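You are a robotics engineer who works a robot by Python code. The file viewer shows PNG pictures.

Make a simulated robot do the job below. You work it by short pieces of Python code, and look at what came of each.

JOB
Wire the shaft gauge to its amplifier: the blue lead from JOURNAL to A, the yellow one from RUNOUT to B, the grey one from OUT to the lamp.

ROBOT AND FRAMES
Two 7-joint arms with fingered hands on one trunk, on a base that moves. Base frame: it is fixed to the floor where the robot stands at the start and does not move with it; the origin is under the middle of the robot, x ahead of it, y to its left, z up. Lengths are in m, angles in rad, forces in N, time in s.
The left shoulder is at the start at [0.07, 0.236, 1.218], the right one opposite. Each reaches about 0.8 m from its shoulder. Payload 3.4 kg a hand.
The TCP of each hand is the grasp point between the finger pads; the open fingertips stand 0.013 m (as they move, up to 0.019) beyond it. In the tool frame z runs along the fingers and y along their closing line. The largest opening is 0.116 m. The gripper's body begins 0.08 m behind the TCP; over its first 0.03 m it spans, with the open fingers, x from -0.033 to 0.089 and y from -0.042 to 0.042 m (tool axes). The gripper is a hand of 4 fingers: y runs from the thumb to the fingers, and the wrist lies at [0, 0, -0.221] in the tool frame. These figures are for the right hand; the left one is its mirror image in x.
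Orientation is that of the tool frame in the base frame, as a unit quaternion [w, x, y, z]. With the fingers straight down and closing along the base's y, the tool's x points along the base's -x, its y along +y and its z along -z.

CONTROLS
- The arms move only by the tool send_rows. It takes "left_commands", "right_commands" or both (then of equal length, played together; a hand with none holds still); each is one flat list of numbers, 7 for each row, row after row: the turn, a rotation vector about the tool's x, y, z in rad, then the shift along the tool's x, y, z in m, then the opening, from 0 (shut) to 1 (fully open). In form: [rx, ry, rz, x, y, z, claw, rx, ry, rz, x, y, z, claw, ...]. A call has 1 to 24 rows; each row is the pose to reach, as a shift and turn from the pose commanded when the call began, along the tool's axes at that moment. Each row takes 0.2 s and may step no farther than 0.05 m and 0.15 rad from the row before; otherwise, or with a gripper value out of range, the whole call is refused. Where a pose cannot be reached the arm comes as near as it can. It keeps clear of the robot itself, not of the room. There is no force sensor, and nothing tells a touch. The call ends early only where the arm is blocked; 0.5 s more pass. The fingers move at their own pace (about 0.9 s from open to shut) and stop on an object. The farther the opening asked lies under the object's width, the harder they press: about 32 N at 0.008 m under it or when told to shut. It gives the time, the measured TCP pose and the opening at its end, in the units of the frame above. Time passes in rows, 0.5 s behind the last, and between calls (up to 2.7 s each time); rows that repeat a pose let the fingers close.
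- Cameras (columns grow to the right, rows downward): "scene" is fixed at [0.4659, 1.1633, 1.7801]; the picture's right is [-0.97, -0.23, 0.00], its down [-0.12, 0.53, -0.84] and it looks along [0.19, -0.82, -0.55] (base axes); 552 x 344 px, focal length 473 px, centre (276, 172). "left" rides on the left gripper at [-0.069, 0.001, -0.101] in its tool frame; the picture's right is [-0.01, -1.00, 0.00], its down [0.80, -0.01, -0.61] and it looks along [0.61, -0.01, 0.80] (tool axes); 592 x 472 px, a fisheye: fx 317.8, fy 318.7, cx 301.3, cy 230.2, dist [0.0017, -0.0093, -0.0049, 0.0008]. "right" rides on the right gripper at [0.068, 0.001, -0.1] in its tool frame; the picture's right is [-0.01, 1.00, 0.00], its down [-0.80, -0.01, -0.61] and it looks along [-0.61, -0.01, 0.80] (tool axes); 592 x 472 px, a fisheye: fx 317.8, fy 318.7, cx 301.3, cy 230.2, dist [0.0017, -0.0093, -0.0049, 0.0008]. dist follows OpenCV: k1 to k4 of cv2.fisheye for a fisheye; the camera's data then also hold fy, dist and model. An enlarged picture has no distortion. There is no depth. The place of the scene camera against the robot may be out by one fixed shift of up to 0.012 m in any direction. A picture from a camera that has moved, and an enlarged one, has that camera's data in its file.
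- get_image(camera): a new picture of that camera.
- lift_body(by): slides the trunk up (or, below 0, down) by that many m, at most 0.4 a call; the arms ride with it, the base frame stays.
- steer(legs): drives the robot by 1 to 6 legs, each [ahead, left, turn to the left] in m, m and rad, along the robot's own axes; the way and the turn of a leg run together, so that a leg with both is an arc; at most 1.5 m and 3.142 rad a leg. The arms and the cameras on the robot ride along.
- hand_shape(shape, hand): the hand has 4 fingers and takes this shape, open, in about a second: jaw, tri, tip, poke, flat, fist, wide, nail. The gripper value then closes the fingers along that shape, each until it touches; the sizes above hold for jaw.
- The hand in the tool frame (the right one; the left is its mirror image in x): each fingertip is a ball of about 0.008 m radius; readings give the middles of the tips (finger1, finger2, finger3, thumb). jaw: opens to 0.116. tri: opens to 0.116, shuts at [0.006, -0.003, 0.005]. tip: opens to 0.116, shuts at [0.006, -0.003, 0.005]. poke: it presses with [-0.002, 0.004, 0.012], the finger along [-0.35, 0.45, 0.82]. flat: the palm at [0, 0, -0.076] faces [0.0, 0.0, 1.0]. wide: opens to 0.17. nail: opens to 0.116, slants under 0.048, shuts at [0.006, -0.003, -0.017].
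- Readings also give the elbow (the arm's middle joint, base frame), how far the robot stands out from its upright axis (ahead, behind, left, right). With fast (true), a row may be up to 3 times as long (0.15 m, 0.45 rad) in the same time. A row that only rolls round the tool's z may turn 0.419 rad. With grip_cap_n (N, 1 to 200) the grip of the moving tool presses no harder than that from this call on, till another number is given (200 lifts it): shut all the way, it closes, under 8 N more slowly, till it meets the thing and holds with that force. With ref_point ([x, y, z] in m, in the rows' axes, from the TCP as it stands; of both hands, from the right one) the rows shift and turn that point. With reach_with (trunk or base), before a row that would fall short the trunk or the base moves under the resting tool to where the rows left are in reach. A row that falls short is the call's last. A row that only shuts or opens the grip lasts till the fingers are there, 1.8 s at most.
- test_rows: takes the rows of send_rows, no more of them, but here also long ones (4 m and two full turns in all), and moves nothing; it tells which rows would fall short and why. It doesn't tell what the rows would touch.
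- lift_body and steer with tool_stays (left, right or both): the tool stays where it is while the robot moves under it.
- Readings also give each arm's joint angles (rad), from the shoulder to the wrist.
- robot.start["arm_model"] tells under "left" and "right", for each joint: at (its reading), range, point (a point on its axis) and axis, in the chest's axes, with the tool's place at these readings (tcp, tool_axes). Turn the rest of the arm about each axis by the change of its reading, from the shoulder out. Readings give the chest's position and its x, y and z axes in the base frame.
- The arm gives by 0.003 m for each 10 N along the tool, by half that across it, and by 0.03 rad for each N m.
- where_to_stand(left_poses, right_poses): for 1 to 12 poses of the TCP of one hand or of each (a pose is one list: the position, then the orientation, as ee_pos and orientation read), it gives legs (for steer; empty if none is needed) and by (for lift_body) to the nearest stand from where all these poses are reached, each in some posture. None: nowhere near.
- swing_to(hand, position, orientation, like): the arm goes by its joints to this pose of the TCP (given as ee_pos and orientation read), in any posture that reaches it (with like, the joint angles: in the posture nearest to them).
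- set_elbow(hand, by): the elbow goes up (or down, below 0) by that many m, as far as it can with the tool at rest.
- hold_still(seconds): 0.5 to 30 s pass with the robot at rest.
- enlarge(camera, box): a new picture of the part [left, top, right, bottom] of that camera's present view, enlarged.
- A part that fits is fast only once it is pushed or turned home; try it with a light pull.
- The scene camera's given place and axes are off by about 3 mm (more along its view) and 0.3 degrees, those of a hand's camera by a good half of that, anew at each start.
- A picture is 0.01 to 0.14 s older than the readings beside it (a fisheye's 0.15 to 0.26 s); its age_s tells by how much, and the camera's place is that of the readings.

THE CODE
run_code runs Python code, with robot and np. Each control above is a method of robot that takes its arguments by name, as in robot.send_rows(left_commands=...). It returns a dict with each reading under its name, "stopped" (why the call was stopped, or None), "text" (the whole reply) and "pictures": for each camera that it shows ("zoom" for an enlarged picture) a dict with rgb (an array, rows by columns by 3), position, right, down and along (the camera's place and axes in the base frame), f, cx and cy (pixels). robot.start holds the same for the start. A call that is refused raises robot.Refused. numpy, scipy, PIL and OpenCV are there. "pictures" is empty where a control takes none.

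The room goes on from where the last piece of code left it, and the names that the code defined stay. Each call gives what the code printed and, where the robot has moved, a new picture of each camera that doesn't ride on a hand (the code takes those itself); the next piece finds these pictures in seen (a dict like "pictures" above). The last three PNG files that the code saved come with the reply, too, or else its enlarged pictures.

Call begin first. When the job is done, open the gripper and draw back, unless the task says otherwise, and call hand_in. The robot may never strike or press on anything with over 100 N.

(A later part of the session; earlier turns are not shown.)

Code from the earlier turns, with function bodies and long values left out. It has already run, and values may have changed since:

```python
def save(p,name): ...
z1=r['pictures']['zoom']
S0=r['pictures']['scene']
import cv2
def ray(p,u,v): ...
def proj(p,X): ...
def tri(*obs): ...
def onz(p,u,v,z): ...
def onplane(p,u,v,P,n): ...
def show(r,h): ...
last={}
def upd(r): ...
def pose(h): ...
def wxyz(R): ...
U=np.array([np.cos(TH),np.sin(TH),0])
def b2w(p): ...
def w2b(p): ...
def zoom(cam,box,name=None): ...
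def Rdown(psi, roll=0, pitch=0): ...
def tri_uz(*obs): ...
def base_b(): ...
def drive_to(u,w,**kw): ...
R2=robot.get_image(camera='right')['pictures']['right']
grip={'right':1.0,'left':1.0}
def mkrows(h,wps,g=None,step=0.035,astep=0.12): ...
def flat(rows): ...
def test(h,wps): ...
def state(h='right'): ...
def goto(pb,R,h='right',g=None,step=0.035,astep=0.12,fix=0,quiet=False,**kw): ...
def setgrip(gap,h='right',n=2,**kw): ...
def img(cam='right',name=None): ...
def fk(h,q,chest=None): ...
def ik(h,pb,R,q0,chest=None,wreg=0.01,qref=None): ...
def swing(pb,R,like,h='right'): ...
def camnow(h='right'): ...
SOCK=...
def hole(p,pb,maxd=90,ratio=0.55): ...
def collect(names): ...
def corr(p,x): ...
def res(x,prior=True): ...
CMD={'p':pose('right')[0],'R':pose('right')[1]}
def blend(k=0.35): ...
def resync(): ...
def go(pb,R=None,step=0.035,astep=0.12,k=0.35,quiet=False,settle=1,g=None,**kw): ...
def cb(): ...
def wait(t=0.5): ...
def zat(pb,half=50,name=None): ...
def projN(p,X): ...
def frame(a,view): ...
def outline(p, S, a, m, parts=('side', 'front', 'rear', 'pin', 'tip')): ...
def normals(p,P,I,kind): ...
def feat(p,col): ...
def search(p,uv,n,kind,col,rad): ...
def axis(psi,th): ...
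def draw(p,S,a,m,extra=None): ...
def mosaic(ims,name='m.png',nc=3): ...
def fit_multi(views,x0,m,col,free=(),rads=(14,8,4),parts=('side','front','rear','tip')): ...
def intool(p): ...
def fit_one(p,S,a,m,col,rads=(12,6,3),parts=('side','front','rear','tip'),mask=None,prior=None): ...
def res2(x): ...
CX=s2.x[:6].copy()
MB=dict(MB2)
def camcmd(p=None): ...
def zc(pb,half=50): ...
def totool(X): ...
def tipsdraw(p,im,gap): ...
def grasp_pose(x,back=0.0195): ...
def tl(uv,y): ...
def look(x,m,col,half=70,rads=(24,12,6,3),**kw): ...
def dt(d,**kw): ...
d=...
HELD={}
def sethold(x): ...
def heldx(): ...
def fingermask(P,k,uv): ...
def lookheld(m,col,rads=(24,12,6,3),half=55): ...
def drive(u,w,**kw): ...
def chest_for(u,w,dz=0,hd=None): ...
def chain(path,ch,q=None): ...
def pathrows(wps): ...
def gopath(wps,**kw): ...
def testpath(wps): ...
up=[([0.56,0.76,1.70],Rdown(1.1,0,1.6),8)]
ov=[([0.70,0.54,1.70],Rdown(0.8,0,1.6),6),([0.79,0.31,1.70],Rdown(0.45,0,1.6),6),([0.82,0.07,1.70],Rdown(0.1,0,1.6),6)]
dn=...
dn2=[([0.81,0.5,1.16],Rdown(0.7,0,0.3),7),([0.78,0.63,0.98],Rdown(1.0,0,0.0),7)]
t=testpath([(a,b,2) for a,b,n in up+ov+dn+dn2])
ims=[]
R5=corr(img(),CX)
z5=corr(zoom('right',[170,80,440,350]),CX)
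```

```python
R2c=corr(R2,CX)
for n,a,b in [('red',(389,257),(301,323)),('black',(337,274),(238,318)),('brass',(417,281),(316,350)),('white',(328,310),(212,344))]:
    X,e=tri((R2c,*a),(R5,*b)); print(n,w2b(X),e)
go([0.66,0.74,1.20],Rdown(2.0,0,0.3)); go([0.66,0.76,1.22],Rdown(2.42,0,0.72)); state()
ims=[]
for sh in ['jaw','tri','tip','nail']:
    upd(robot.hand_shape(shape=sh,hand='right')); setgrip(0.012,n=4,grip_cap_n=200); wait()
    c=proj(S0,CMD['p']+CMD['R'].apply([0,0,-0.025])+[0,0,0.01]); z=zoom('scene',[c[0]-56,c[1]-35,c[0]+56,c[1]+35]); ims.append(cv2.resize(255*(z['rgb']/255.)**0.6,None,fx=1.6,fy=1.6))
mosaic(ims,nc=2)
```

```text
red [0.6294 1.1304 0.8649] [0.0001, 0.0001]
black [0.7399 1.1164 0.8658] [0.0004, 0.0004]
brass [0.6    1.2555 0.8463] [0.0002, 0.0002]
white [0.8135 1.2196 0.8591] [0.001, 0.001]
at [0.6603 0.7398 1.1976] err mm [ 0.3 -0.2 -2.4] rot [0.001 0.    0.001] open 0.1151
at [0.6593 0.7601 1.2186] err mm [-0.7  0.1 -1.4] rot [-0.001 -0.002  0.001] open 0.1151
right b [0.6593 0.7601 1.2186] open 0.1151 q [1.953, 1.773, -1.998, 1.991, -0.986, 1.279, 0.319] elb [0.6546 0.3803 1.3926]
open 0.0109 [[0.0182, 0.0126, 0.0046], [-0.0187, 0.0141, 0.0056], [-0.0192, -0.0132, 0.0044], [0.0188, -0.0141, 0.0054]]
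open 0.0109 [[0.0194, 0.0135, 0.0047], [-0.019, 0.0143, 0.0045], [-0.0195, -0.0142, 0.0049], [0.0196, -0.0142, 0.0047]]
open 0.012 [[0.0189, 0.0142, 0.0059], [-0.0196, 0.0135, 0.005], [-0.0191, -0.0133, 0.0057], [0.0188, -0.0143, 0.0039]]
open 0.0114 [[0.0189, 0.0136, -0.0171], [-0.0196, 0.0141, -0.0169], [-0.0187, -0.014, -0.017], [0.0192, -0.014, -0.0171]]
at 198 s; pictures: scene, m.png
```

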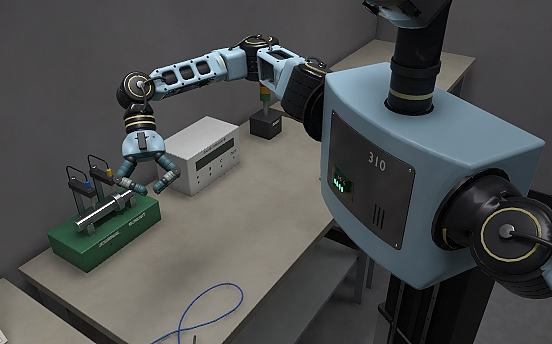

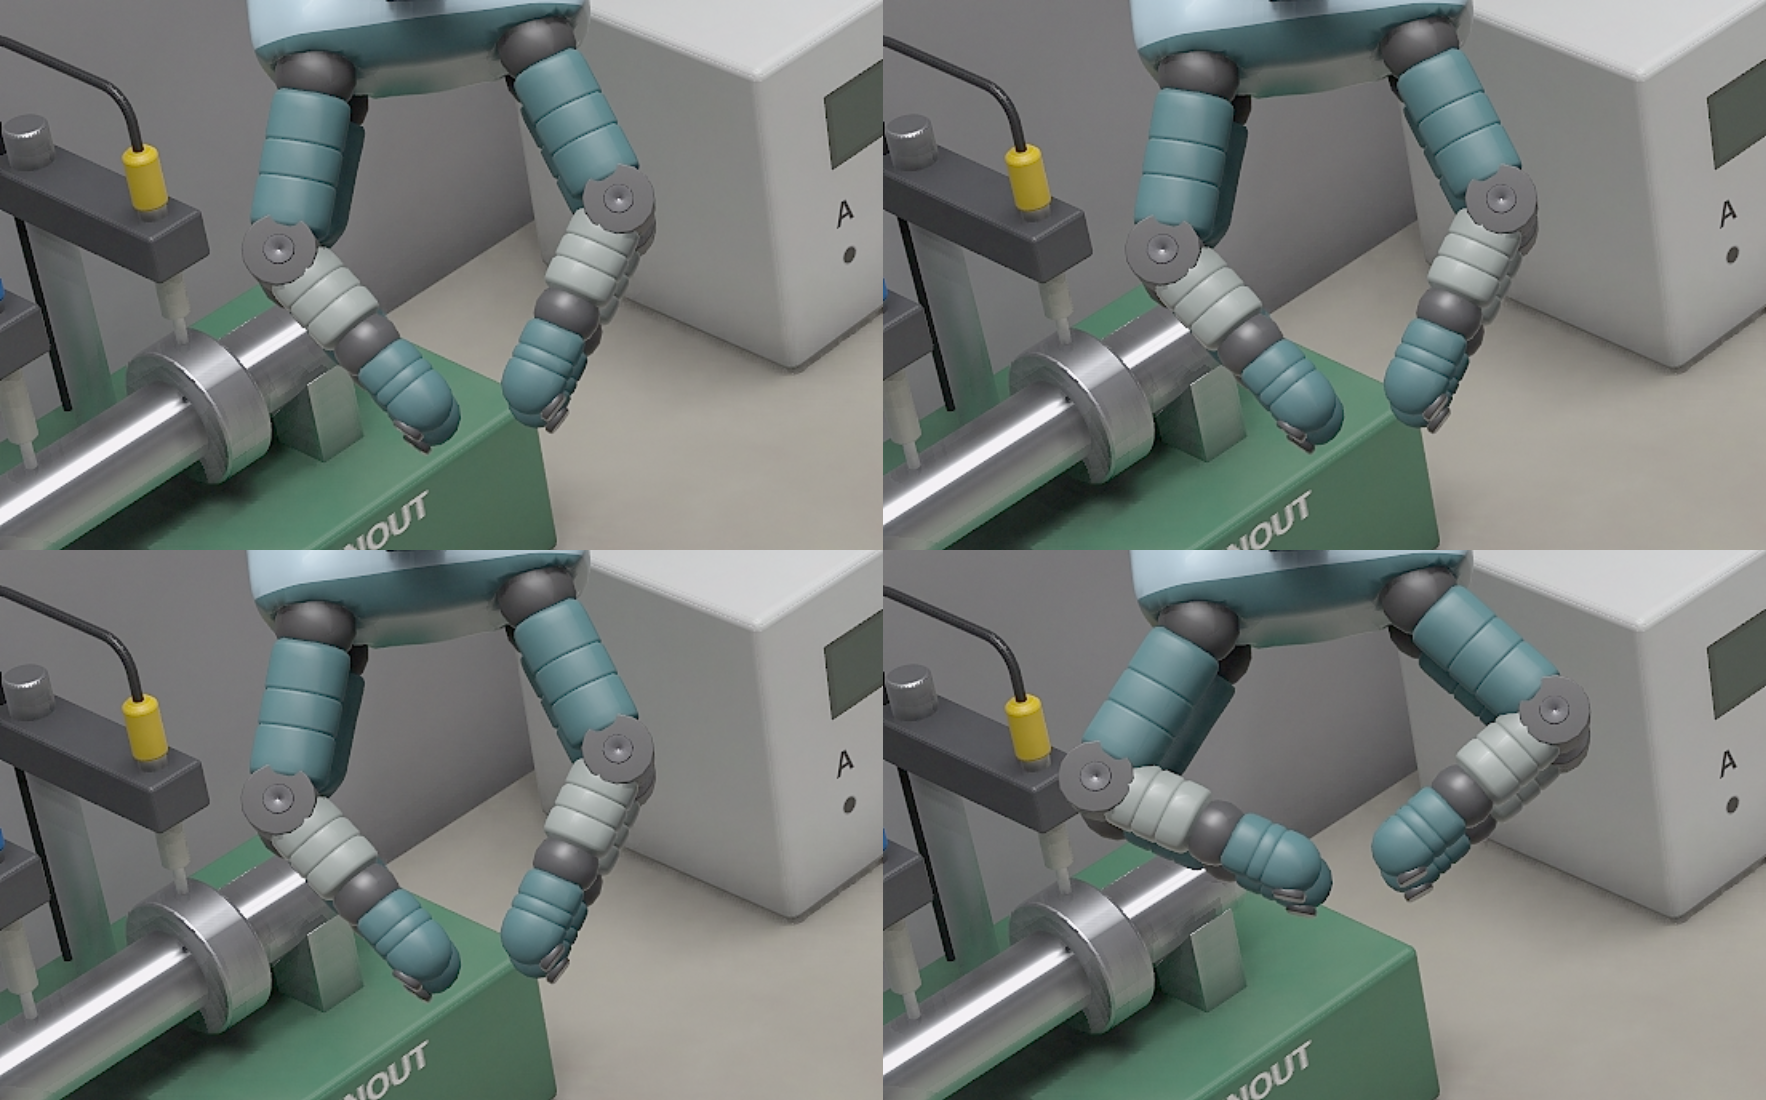

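```python
upd(robot.hand_shape(shape='tip',hand='right')); grip['right']=1.0
go([0.66,0.78,1.25],Rdown(1.6,0,0.2))
drive(0.19,0.66)
r=upd(robot.lift_body(by=-0.08)); CMD['p']=CMD['p']-[0,0,0.08]; blend(0.7); state()
ch=(np.array(last['chest position']),np.array(last['chest axes']).T); print(w2b(ch[0]))
for n,uv in dict(p1sh=(384,135),p1tip=(358,93),p1rear=(414,186),p2sh=(226,412),p2tip=(215,431),p2rear=(241,377)).items(): print(n,w2b(onz(z5,*uv,0.8587)))
chain([([0.68,0.90,1.15],Rdown(1.2)),([0.66,0.97,0.87],Rdown(1.2)),([0.75,0.85,1.10],Rdown(0.9)),([0.82,0.62,1.15],Rdown(0.2)),([0.82,0.44,0.87],Rdown(-0.5)),([0.92,0.69,0.89],Rdown(0)),([0.55,0.82,0.87],Rdown(-1.1))],ch,q=[1.0,1.3,-1.0,2.0,1.3,-1.4,-1.2]);
```

```text
at [0.6582 0.7799 1.2502] err mm [-1.8 -0.1  0.2] rot [ 0.    -0.003  0.001] open 0.1158
base [0.1939 0.6598 1.04  ] cmd-meas mm [ 3.4107 -0.336  -1.93  ]
right b [0.6629 0.8458 1.17  ] open 0.1158 q [1.974, 1.534, -1.792, 2.229, -1.478, 1.504, 1.712] elb [0.6853 0.4968 1.3444]
[0.1935 0.6655 1.3355]
p1sh [0.5686 0.7891 0.8587]
p1tip [0.5847 0.7659 0.8587]
p1rear [0.5481 0.82   0.8587]
p2sh [0.6748 1.0075 0.8587]
p2tip [0.6854 1.0289 0.8587]
p2rear [0.6607 0.9708 0.8587]
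[0.68, 0.9, 1.15] [ 1.18  1.11 -1.    1.88  1.47 -1.83 -1.02] 0.0 elbow [0.7  0.61 1.3 ]
[0.66, 0.97, 0.87] [ 0.87  0.69 -1.27  1.3   1.1  -1.27 -1.13] 0.0 elbow [0.65 0.68 1.19]
[0.75, 0.85, 1.1] [ 1.06  1.32 -1.03  1.81  1.46 -1.64 -0.97] 0.0 elbow [0.7  0.55 1.3 ]
[0.82, 0.62, 1.15] [ 1.2   2.04 -1.23  1.87  1.73 -1.53 -0.87] 0.0 elbow [0.61 0.4  1.38]
[0.82, 0.44, 0.87] [ 1.11  1.81 -2.23  1.35  2.17 -0.56 -0.87] 0.0 elbow [0.64 0.43 1.34]
[0.92, 0.69, 0.89] [ 1.31  1.22 -2.14  0.91  2.07 -0.9  -0.98] 0.0 elbow [0.7  0.57 1.29]
[0.55, 0.82, 0.87] [ 1.03  1.07 -1.85  2.07  0.92 -1.08  1.77] 0.0 elbow [0.69 0.6  1.25]
at 205 s; pictures: scene
```

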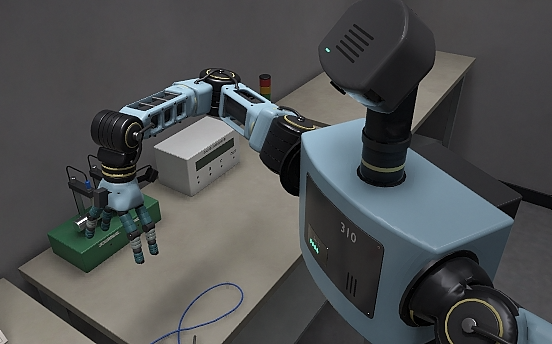

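```python
go([0.68,0.86,1.22],Rdown(1.3))
q,e=ik('right',[0.68,0.86,1.22],Rdown(1.2),np.array([1.3,1.3,-1.1,2.0,1.5,-1.8,-1.1])); print(q,e)
r=swing([0.68,0.86,1.22],Rdown(1.2),q); resync()
if not r['stopped']:
    go([0.65,0.95,0.98],Rdown(1.2)); wait(); state()
    v1=zc([0.67,1.0,0.85],half=70)
    go([0.67,0.97,0.93],Rdown(1.2)); wait()
    v2=zc([0.67,1.0,0.85],half=70)
    mosaic([v1['rgb'],v2['rgb'],img()['rgb']])
```

```text
at [0.6787 0.8603 1.2183] err mm [-1.3  0.3 -1.7] rot [-0.004 -0.004 -0.002] open 0.1158
[ 1.3975  1.2367 -1.0347  1.9556  1.6604 -1.9367 -1.0079] 1.7160949106173026e-05
right b [0.6796 0.8596 1.2207] open 0.1156 q [1.452, 1.241, -1.08, 1.951, 1.681, -1.936, -1.004] elb [0.7058 0.5745 1.3292]
at [0.6506 0.9501 0.9787] err mm [ 0.6  0.1 -1.3] rot [0.    0.    0.007] open 0.1156
right b [0.6509 0.9507 0.9784] open 0.1156 q [1.073, 0.916, -1.325, 1.688, 1.257, -1.449, -0.983] elb [0.6876 0.6472 1.2455]
at [0.6707 0.97   0.9296] err mm [ 0.7 -0.  -0.4] rot [0.    0.    0.007] open 0.1156
at 218 s; pictures: scene, m.png
```

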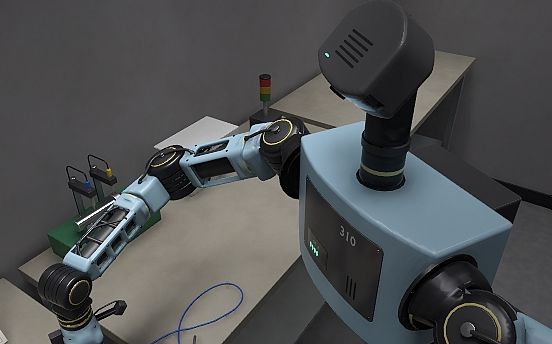

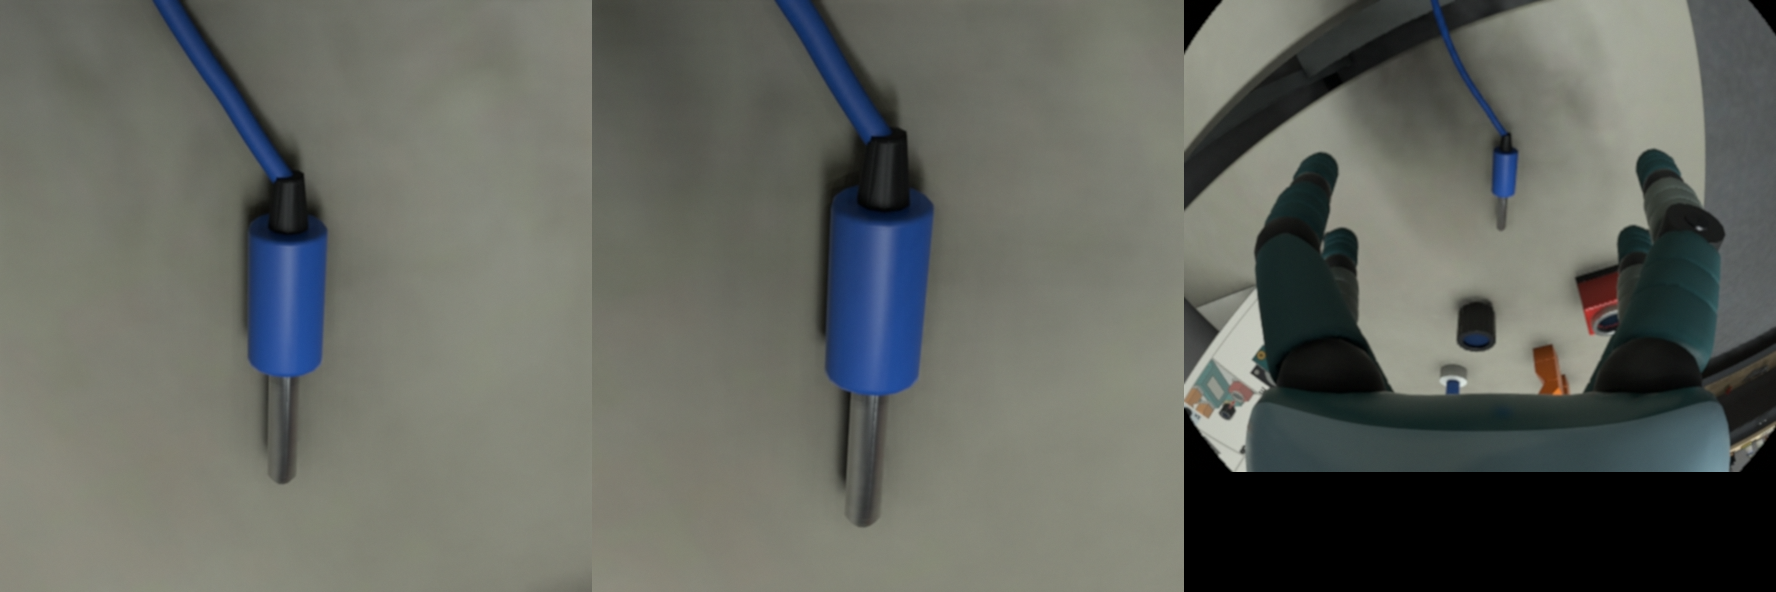

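```python
def init_clicks(p,rear,tip,m,z=None):
    # rear: centre of the strain relief's end; tip: centre of the pin's round end
    L=m['Lp']-m['rp']+m['Lb']+0.0102
    if z is None:
        d0=np.linalg.norm(onz(p,*rear,0.85)-onz(p,*tip,0.85)); z=p['position'][2]-(p['position'][2]-0.85)*L/d0
    A=w2b(onz(p,*rear,z)); T=w2b(onz(p,*tip,z)); a=(T-A)/np.linalg.norm(T-A)
    return np.r_[T-a*(m['Lp']-m['rp']),np.arctan2(a[1],a[0]),0]
for v,r_,t_ in [(v1,(290,174),(282,471)),(v2,(888-592,131),(863-592,510))]:
    x0=init_clicks(v,r_,t_,MB); xp,im,e=fit_one(v,b2w(x0[:3]),axis(x0[3],0),MB,'blue',rads=(16,8,4,3)); print(x0,xp,e)
G=grasp_pose(xp); setgrip(0.026,n=3)
go([G[0],G[1],xp[2]+0.022],Rdown(xp[3]),step=0.015); wait()
xp,im2,p=look(xp,MB,'blue')
mosaic([im,im2,img()['rgb']])
```

```text
[0.6737 1.004  0.8616 1.1665 0.    ] [0.674  1.0046 0.86   1.1677 0.0102] 0.3567554700242136
[0.6734 1.0046 0.8597 1.1689 0.    ] [0.6735 1.0048 0.8591 1.1702 0.0031] 0.26422183791809906
open 0.0251 [[0.0191, 0.0205, 0.0045], [-0.0191, 0.0193, 0.0039], [-0.0183, -0.0174, 0.0038], [0.0188, -0.0193, 0.0041]]
at [0.6598 0.9715 0.8798] err mm [ 1.3  2.1 -1.3] rot [-0.003  0.003  0.002] open 0.0248
plug [ 0.6741  1.0034  0.8595  1.1745 -0.0055] res 0.32 | tool mm [-36.6  -1.   21.1] axis [-1.     0.004  0.004]
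at 222 s; pictures: scene, m.png
```

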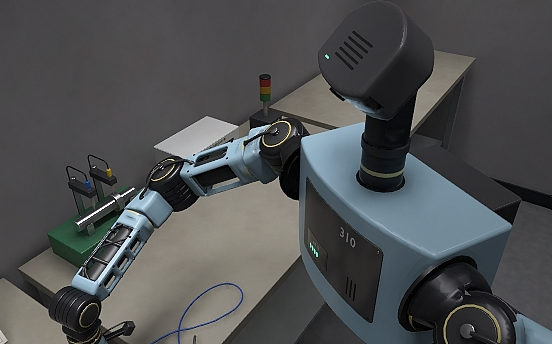

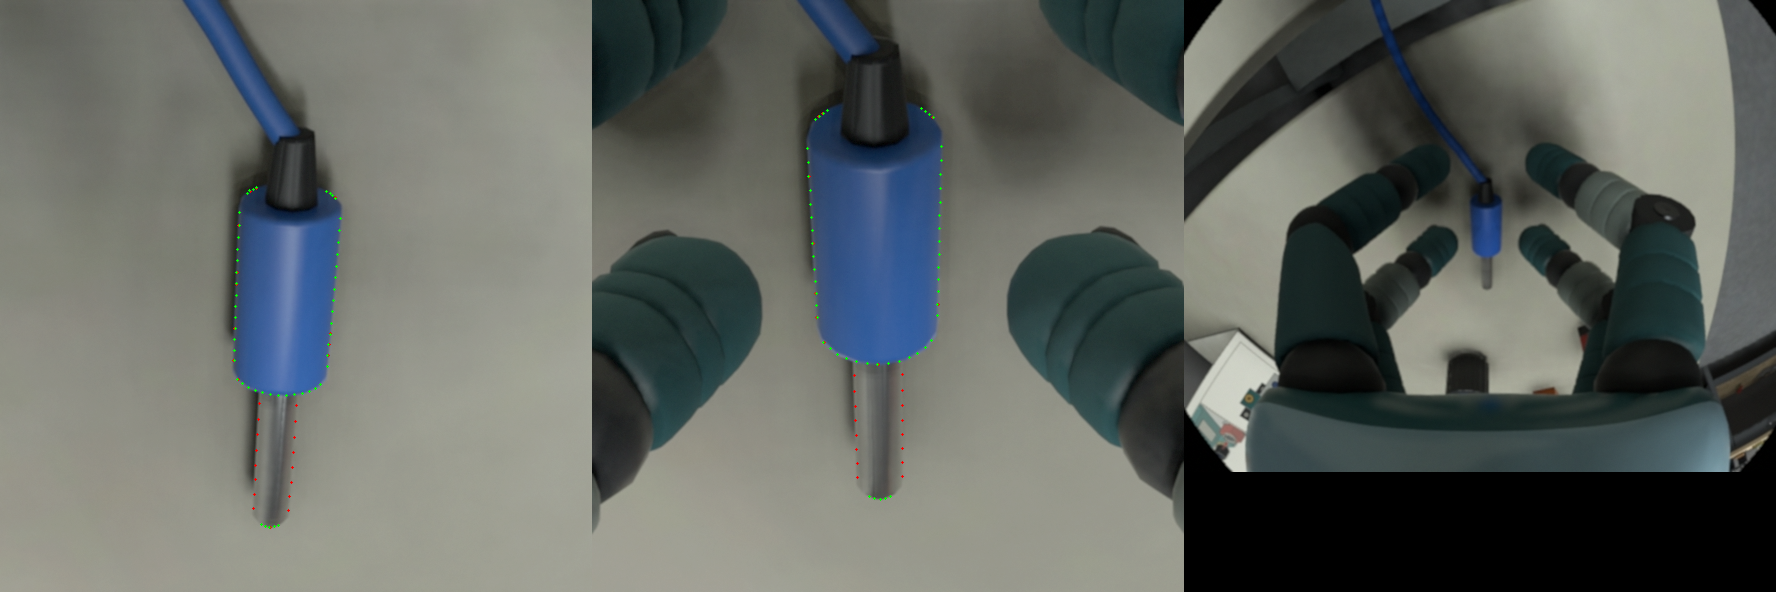

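```python
PINCH=np.array([-0.019,0,0.005])
def gopinch(pb,R,**kw):
    return go(np.array(pb)-w2b(R.apply(PINCH)),R,**kw)
def pinch_at(x,back): return x[:3]-np.array([np.cos(x[3]),np.sin(x[3]),0])*back
Rg=Rdown(xp[3],0,-0.12)
gopinch(pinch_at(xp,0.017)+[0,0,0.006],Rg,step=0.006); wait()
xp,im1,p=look(xp,MB,'blue')
gopinch(pinch_at(xp,0.017)+[0,0,-0.0015],Rdown(xp[3],0,-0.12),step=0.003,k=0); wait()
xp,im2,p=look(xp,MB,'blue'); print(last['right_fingertips'])
setgrip(0.0,n=2,grip_cap_n=4); wait()
xp,im3,p=look(xp,MB,'blue',mask=fingermask); sethold(xp)
go(cb()+[0,0,0.006],step=0.003); ims=[im1,im2,im3]
for i in range(3):
    wait(0.5 if i==0 else 8); print(last['time_s'],last['right_opening'],last['right_fingertips']); x,im,p=lookheld(MB,'blue'); ims.append(im)
mosaic(ims)
```

```text
at [0.6594 0.9714 0.8712] err mm [-1.1  0.5 -1.5] rot [ 0.003 -0.003 -0.003] open 0.0251
plug [ 0.674   1.004   0.8592  1.176  -0.0101] res 0.37 | tool mm [-37.   -0.    8.7] axis [-0.994  0.003 -0.108]
at [0.6604 0.9713 0.8672] err mm [ 0.  -0.1  2.3] rot [ 0.003 -0.003 -0.   ] open 0.0251
plug [ 0.674   1.005   0.8575  1.1741 -0.009 ] res 0.35 | tool mm [-36.9   0.4   3.1] axis [-0.994 -0.002 -0.111]
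[[0.0189, 0.0208, 0.0051], [-0.0194, 0.0212, 0.004], [-0.0194, -0.0212, 0.0053], [0.0192, -0.0211, 0.005]]
open 0.0 [[0.0192, 0.0056, 0.0066], [-0.0195, 0.0145, 0.0042], [-0.0188, -0.0122, 0.0044], [0.0187, -0.007, 0.0058]]
plug [ 0.6748  1.0044  0.8576  1.1519 -0.008 ] res 0.33 | tool mm [-36.6  -0.6   2.9] axis [-0.993 -0.024 -0.112]
at [0.6603 0.9721 0.8722] err mm [-0.1  0.7  1.3] rot [ 0.001 -0.001  0.001] open 0.0
228.7 0.0 [[0.0192, 0.0056, 0.0066], [-0.0195, 0.0145, 0.0042], [-0.0188, -0.0122, 0.0044], [0.0187, -0.007, 0.0058]]
plug [0.6748 1.005  0.8639 1.1524 0.0231] res 0.49 | tool mm [-37.   -0.5   3.1] axis [-0.99  -0.024 -0.142]
236.7 0.0 [[0.0192, 0.0056, 0.0066], [-0.0195, 0.0145, 0.0042], [-0.0188, -0.0122, 0.0044], [0.0187, -0.007, 0.0058]]
plug [0.6747 1.0049 0.8642 1.1532 0.0149] res 0.47 | tool mm [-36.7  -0.5   2.9] axis [-0.991 -0.023 -0.134]
244.7 0.0 [[0.0192, 0.0056, 0.0066], [-0.0195, 0.0145, 0.0042], [-0.0188, -0.0122, 0.0044], [0.0187, -0.007, 0.0058]]
plug [ 0.6746  1.0046  0.8643  1.153  -0.0061] res 0.54 | tool mm [-36.4  -0.5   2.7] axis [-0.993 -0.023 -0.113]
at 245 s; pictures: scene, m.png
```

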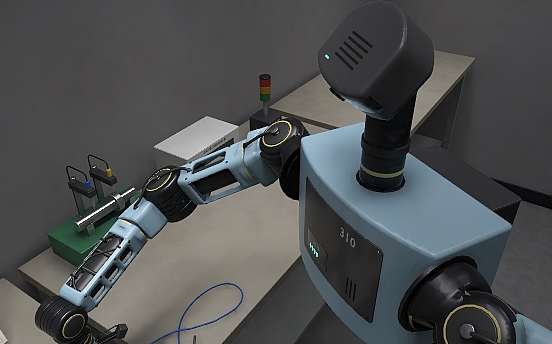

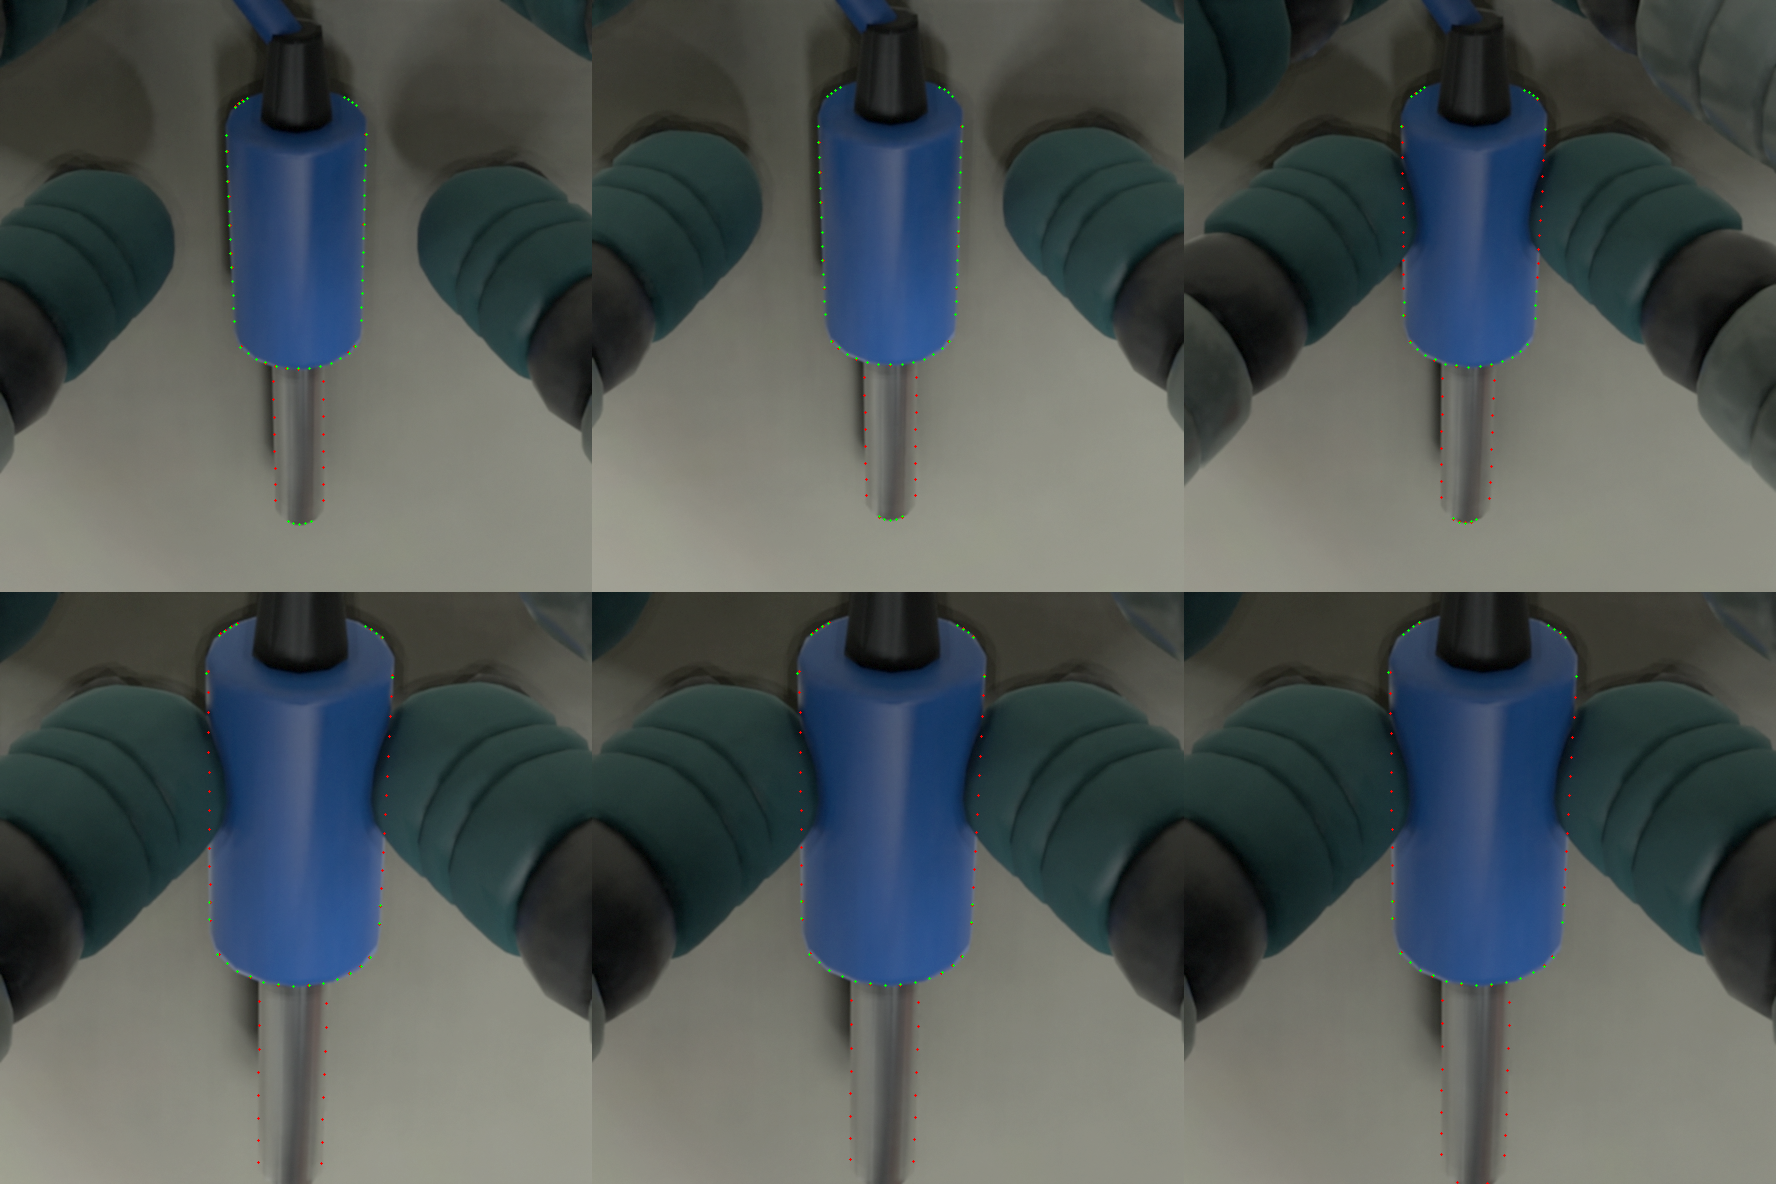

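```python
def lookheld(m,col,rads=(24,12,6,3),half=62):
    x0=heldx(); p=zc(x0[:3]+w2b(axis(x0[3],x0[4]))*0.0,half=half)
    x,im,e=fit_one(p,b2w(x0[:3]),axis(x0[3],x0[4]),m,col,rads=rads,mask=fingermask); sethold(x)
    S,a=HELD['S'],HELD['a']; back=(S[0]+0.019)/a[0]; P=S-a*back
    print('t',last['time_s'],'plug',np.round(x,4),'res',round(e,2),'| back %.1f y %.1f z %.1f mm, yaw %.3f pitch %.3f'%(back*1e3,P[1]*1e3,P[2]*1e3,a[1],-a[2]))
    HELD['P']=P; HELD['e']=e; HELD['back']=back
    return x,im,p
ims=[]
gopath([([0.66,0.96,0.93],Rdown(1.17,0,-0.12),6),([0.72,0.87,1.06],Rdown(0.9,0,-0.05),9)]); ims.append(img('scene')['rgb'])
x,im,p=lookheld(MB,'blue')
gopath([([0.78,0.70,1.14],Rdown(0.3,0,0),12)]); ims.append(img('scene')['rgb'])
x,im,p=lookheld(MB,'blue')
mosaic(ims+[im,img()['rgb']],nc=2)
```

```text
right b [0.7216 0.868  1.0606] open 0.0 q [1.143, 1.237, -1.208, 1.805, 1.456, -1.599, -0.888] elb [0.702  0.5733 1.2901]
t 248.3 plug [0.7441 0.8976 1.056  0.8783 0.1183] res 0.37 | back 18.3 y -0.1 z 5.6 mm, yaw -0.023 pitch 0.167
right b [0.7811 0.701  1.1378] open 0.0 q [1.211, 1.868, -1.18, 1.993, 1.688, -1.571, -0.681] elb [0.641  0.4268 1.3585]
t 251.5 plug [0.8161 0.711  1.1367 0.28   0.2112] res 0.52 | back 18.5 y -0.1 z 6.0 mm, yaw -0.020 pitch 0.213
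at 252 s; pictures: scene, m.png
```

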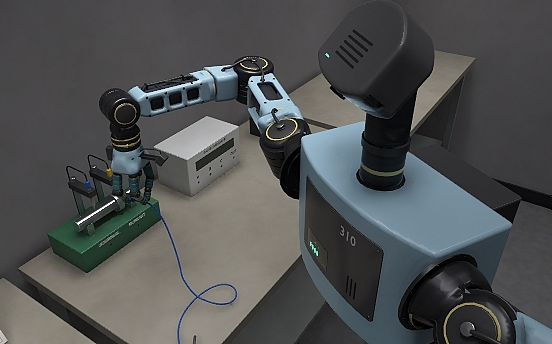

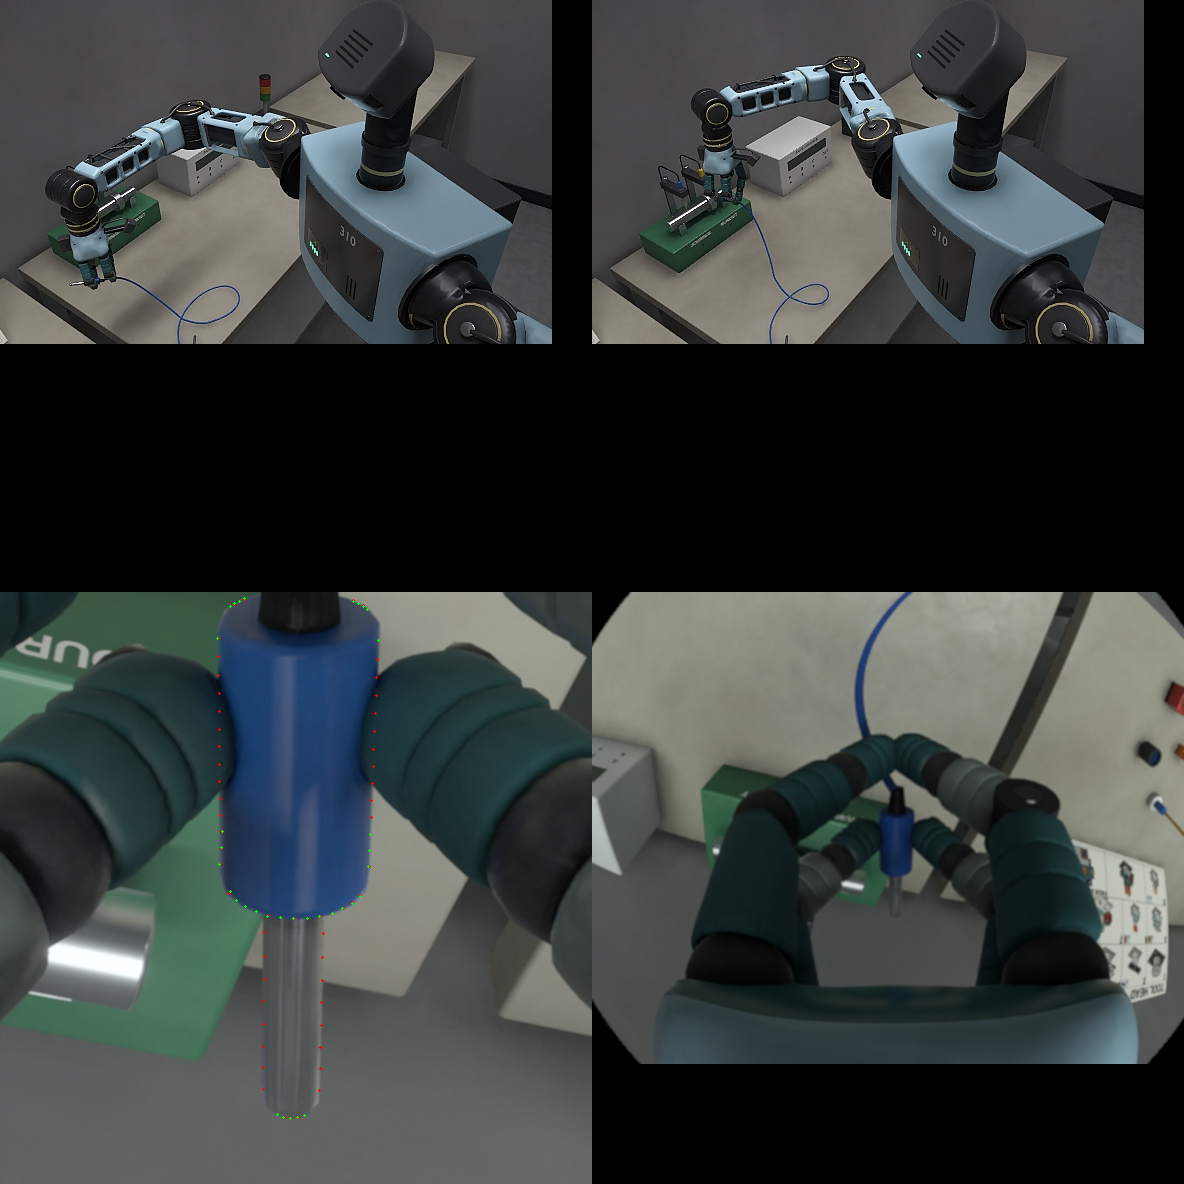

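```python
ims=[]
gopath([([0.80,0.56,1.04],Rdown(-0.3,0,0),10)]); ims.append(img('scene')['rgb'])
drive(0.195,0.44); ims.append(img('scene')['rgb'])
gopath([([0.80,0.30,0.91],Rdown(-0.7,0,-0.1),8)]); ims.append(img('scene')['rgb'])
x,im,p=lookheld(MB,'blue')
mosaic(ims+[cv2.resize(im,(344,344))],nc=2)
```

```text
right b [0.7974 0.5597 1.0417] open 0.0 q [1.134, 2.175, -1.553, 1.944, 1.684, -1.162, -0.482] elb [0.5801 0.3803 1.3836]
base [0.1957 0.4444 1.055 ] cmd-meas mm [ 3.3641 13.6315 -1.05  ]
off the command by [ -3.3641 -13.6315   1.05  ] 0.012530350623271357
right b [0.8014 0.3011 0.9113] open 0.0 q [1.131, 1.951, -1.972, 1.618, 1.883, -0.787, -0.361] elb [0.6244 0.1887 1.348 ]
t 258.7 plug [ 0.8285  0.2764  0.9047 -0.7245  0.1387] res 0.34 | back 18.7 y -0.1 z 6.7 mm, yaw -0.023 pitch 0.234
at 259 s; pictures: scene, m.png
```

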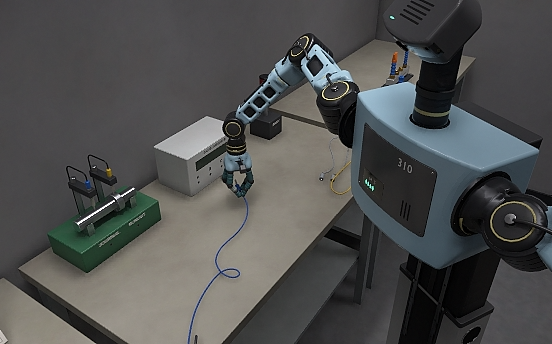

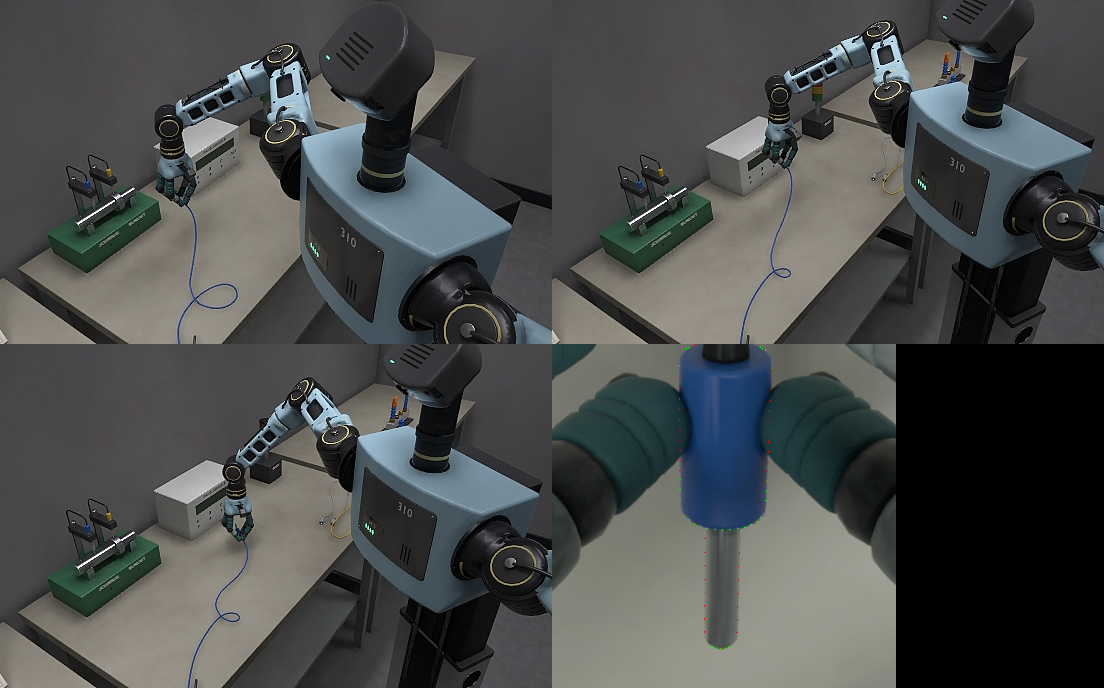

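```python
gopinch([0.82,0.27,0.875],Rdown(-0.6,0,-0.22),step=0.015)
gopinch([0.82,0.27,0.8612],Rdown(-0.6,0,-0.22),step=0.005,k=0)
setgrip(0.026,n=3,grip_cap_n=4); wait()
go(cb()+[0,0,0.05],step=0.012); wait()
x2,im,p=look(np.r_[0.835,0.26,0.8587,-0.62,0],MB,'blue',rads=(40,20,8,3))
go([0.78,0.36,1.05],Rdown(-0.6))
mosaic([im,p['rgb'],zoom('scene',[150,190,300,344])['rgb']])
```

```text
at [0.8051 0.2822 0.8837] err mm [-0.5  2.4 -0.3] rot [-0.001 -0.001 -0.   ] open 0.0
at [0.8042 0.2818 0.8692] err mm [-1.4  1.9 -1. ] rot [-0.001 -0.001 -0.   ] open 0.0
open 0.0268 [[0.0188, 0.021, 0.005], [-0.019, 0.0221, 0.0045], [-0.0188, -0.021, 0.0035], [0.0194, -0.0213, 0.0041]]
at [0.8057 0.2814 0.92  ] err mm [ 0.1  1.5 -0.2] rot [-0.001 -0.003 -0.   ] open 0.0271
plug [ 0.8342  0.2605  0.8589 -0.81   -0.0038] res 0.36 | tool mm [-47.3  -0.3  52.3] axis [-0.956 -0.208 -0.209]
at [0.778  0.362  1.0504] err mm [-2.   2.   0.4] rot [-0.002  0.     0.002] open 0.0272
at 267 s; pictures: scene, m.png
```

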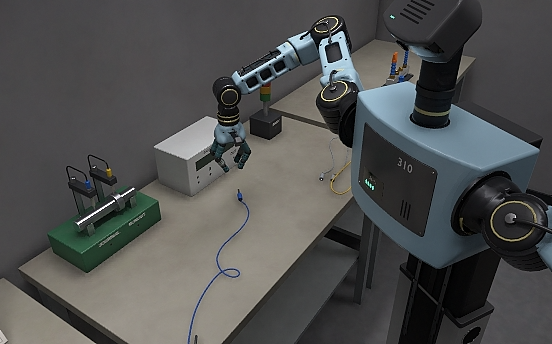

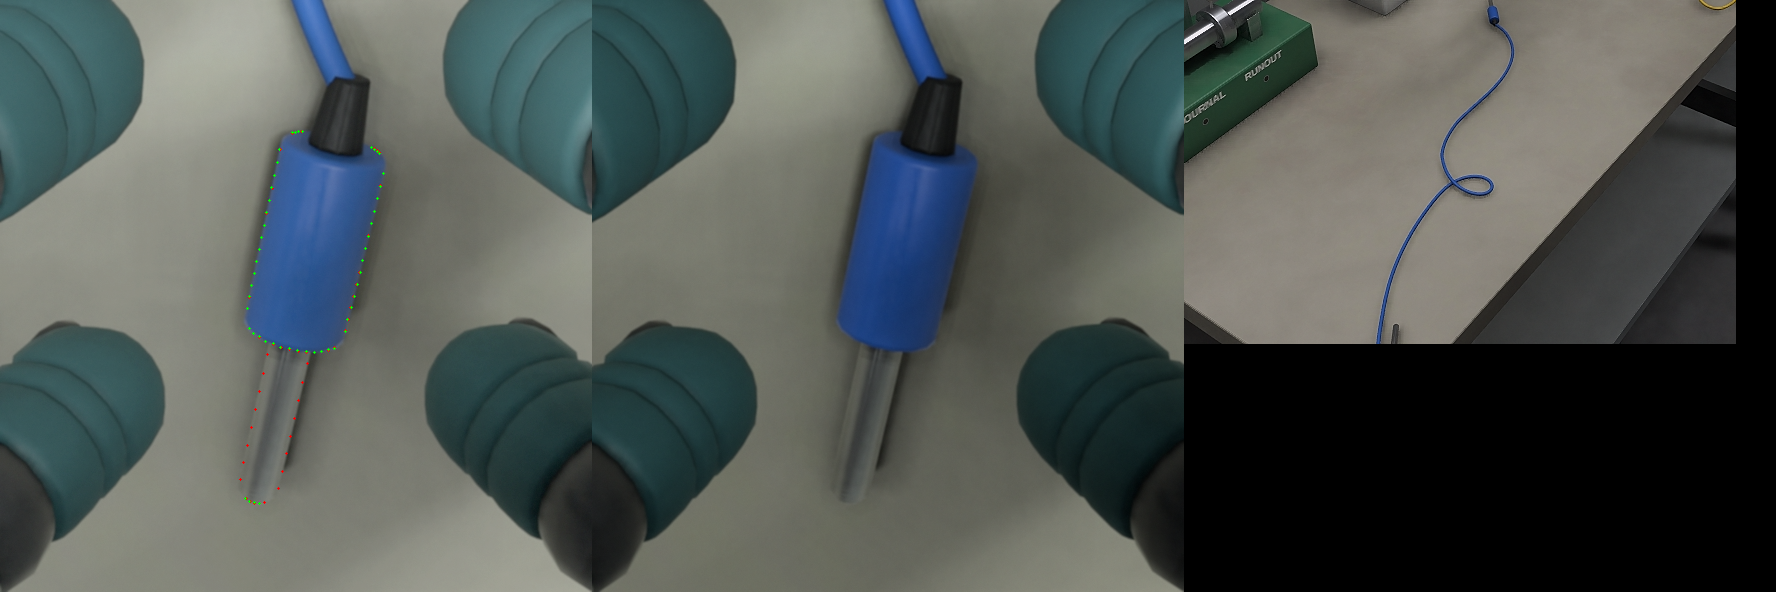

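```python
def lift(by):
    r=upd(robot.lift_body(by=by)); CMD['p']=CMD['p']+[0,0,by]; blend(0.7); return r
go([0.78,0.44,1.08],Rdown(-0.2),g=1.0,grip_cap_n=200)
drive(0.21,0.58); lift(-0.06)
go([0.84,0.64,0.96],Rdown(0)); wait(); state()
pf=camcmd(img()); save(pf,'r.png')
for n,uv in [('J',(273,257)),('R',(340,209))]:
    X=w2b(onplane(z1,*uv,b2w([0.962,0,0])-d[0],U)+d[0]) if False else None
dS=b2w([0.0008,0.0062,-0.0062])
for n,uv in [('J',(273,257)),('R',(340,209))]:
    SOCK[n]=w2b(onplane(z1,*uv,b2w([0.965,0,0])-dS,U)+dS); print(n,SOCK[n],proj(pf,b2w(SOCK[n])))
a=zc(SOCK['J']); b=zc(SOCK['R']); mosaic([pf['rgb'],a['rgb'],b['rgb']])
```

```text
at [0.7781 0.4428 1.0794] err mm [-1.9  2.8 -0.6] rot [-0.     0.002  0.002] open 0.1154
base [0.2097 0.5832 1.048 ] cmd-meas mm [-2.0294 -5.8173  1.79  ]
off the command by [ 2.0294  5.8173 -1.79  ] 0.00999487175522858
at [0.8424 0.6397 0.9592] err mm [ 2.4 -0.3 -0.8] rot [ 0.001  0.004 -0.003] open 0.1154
right b [0.8432 0.6391 0.9603] open 0.1154 q [0.99, 1.663, -1.293, 1.726, 1.578, -1.265, -0.45] elb [0.6891 0.3915 1.273 ]
J [0.965  0.6812 0.8871] [355.9955 288.9376]
R [0.965  0.5803 0.8877] [231.7471 290.148 ]
at 274 s; pictures: scene, r.png, m.png
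```

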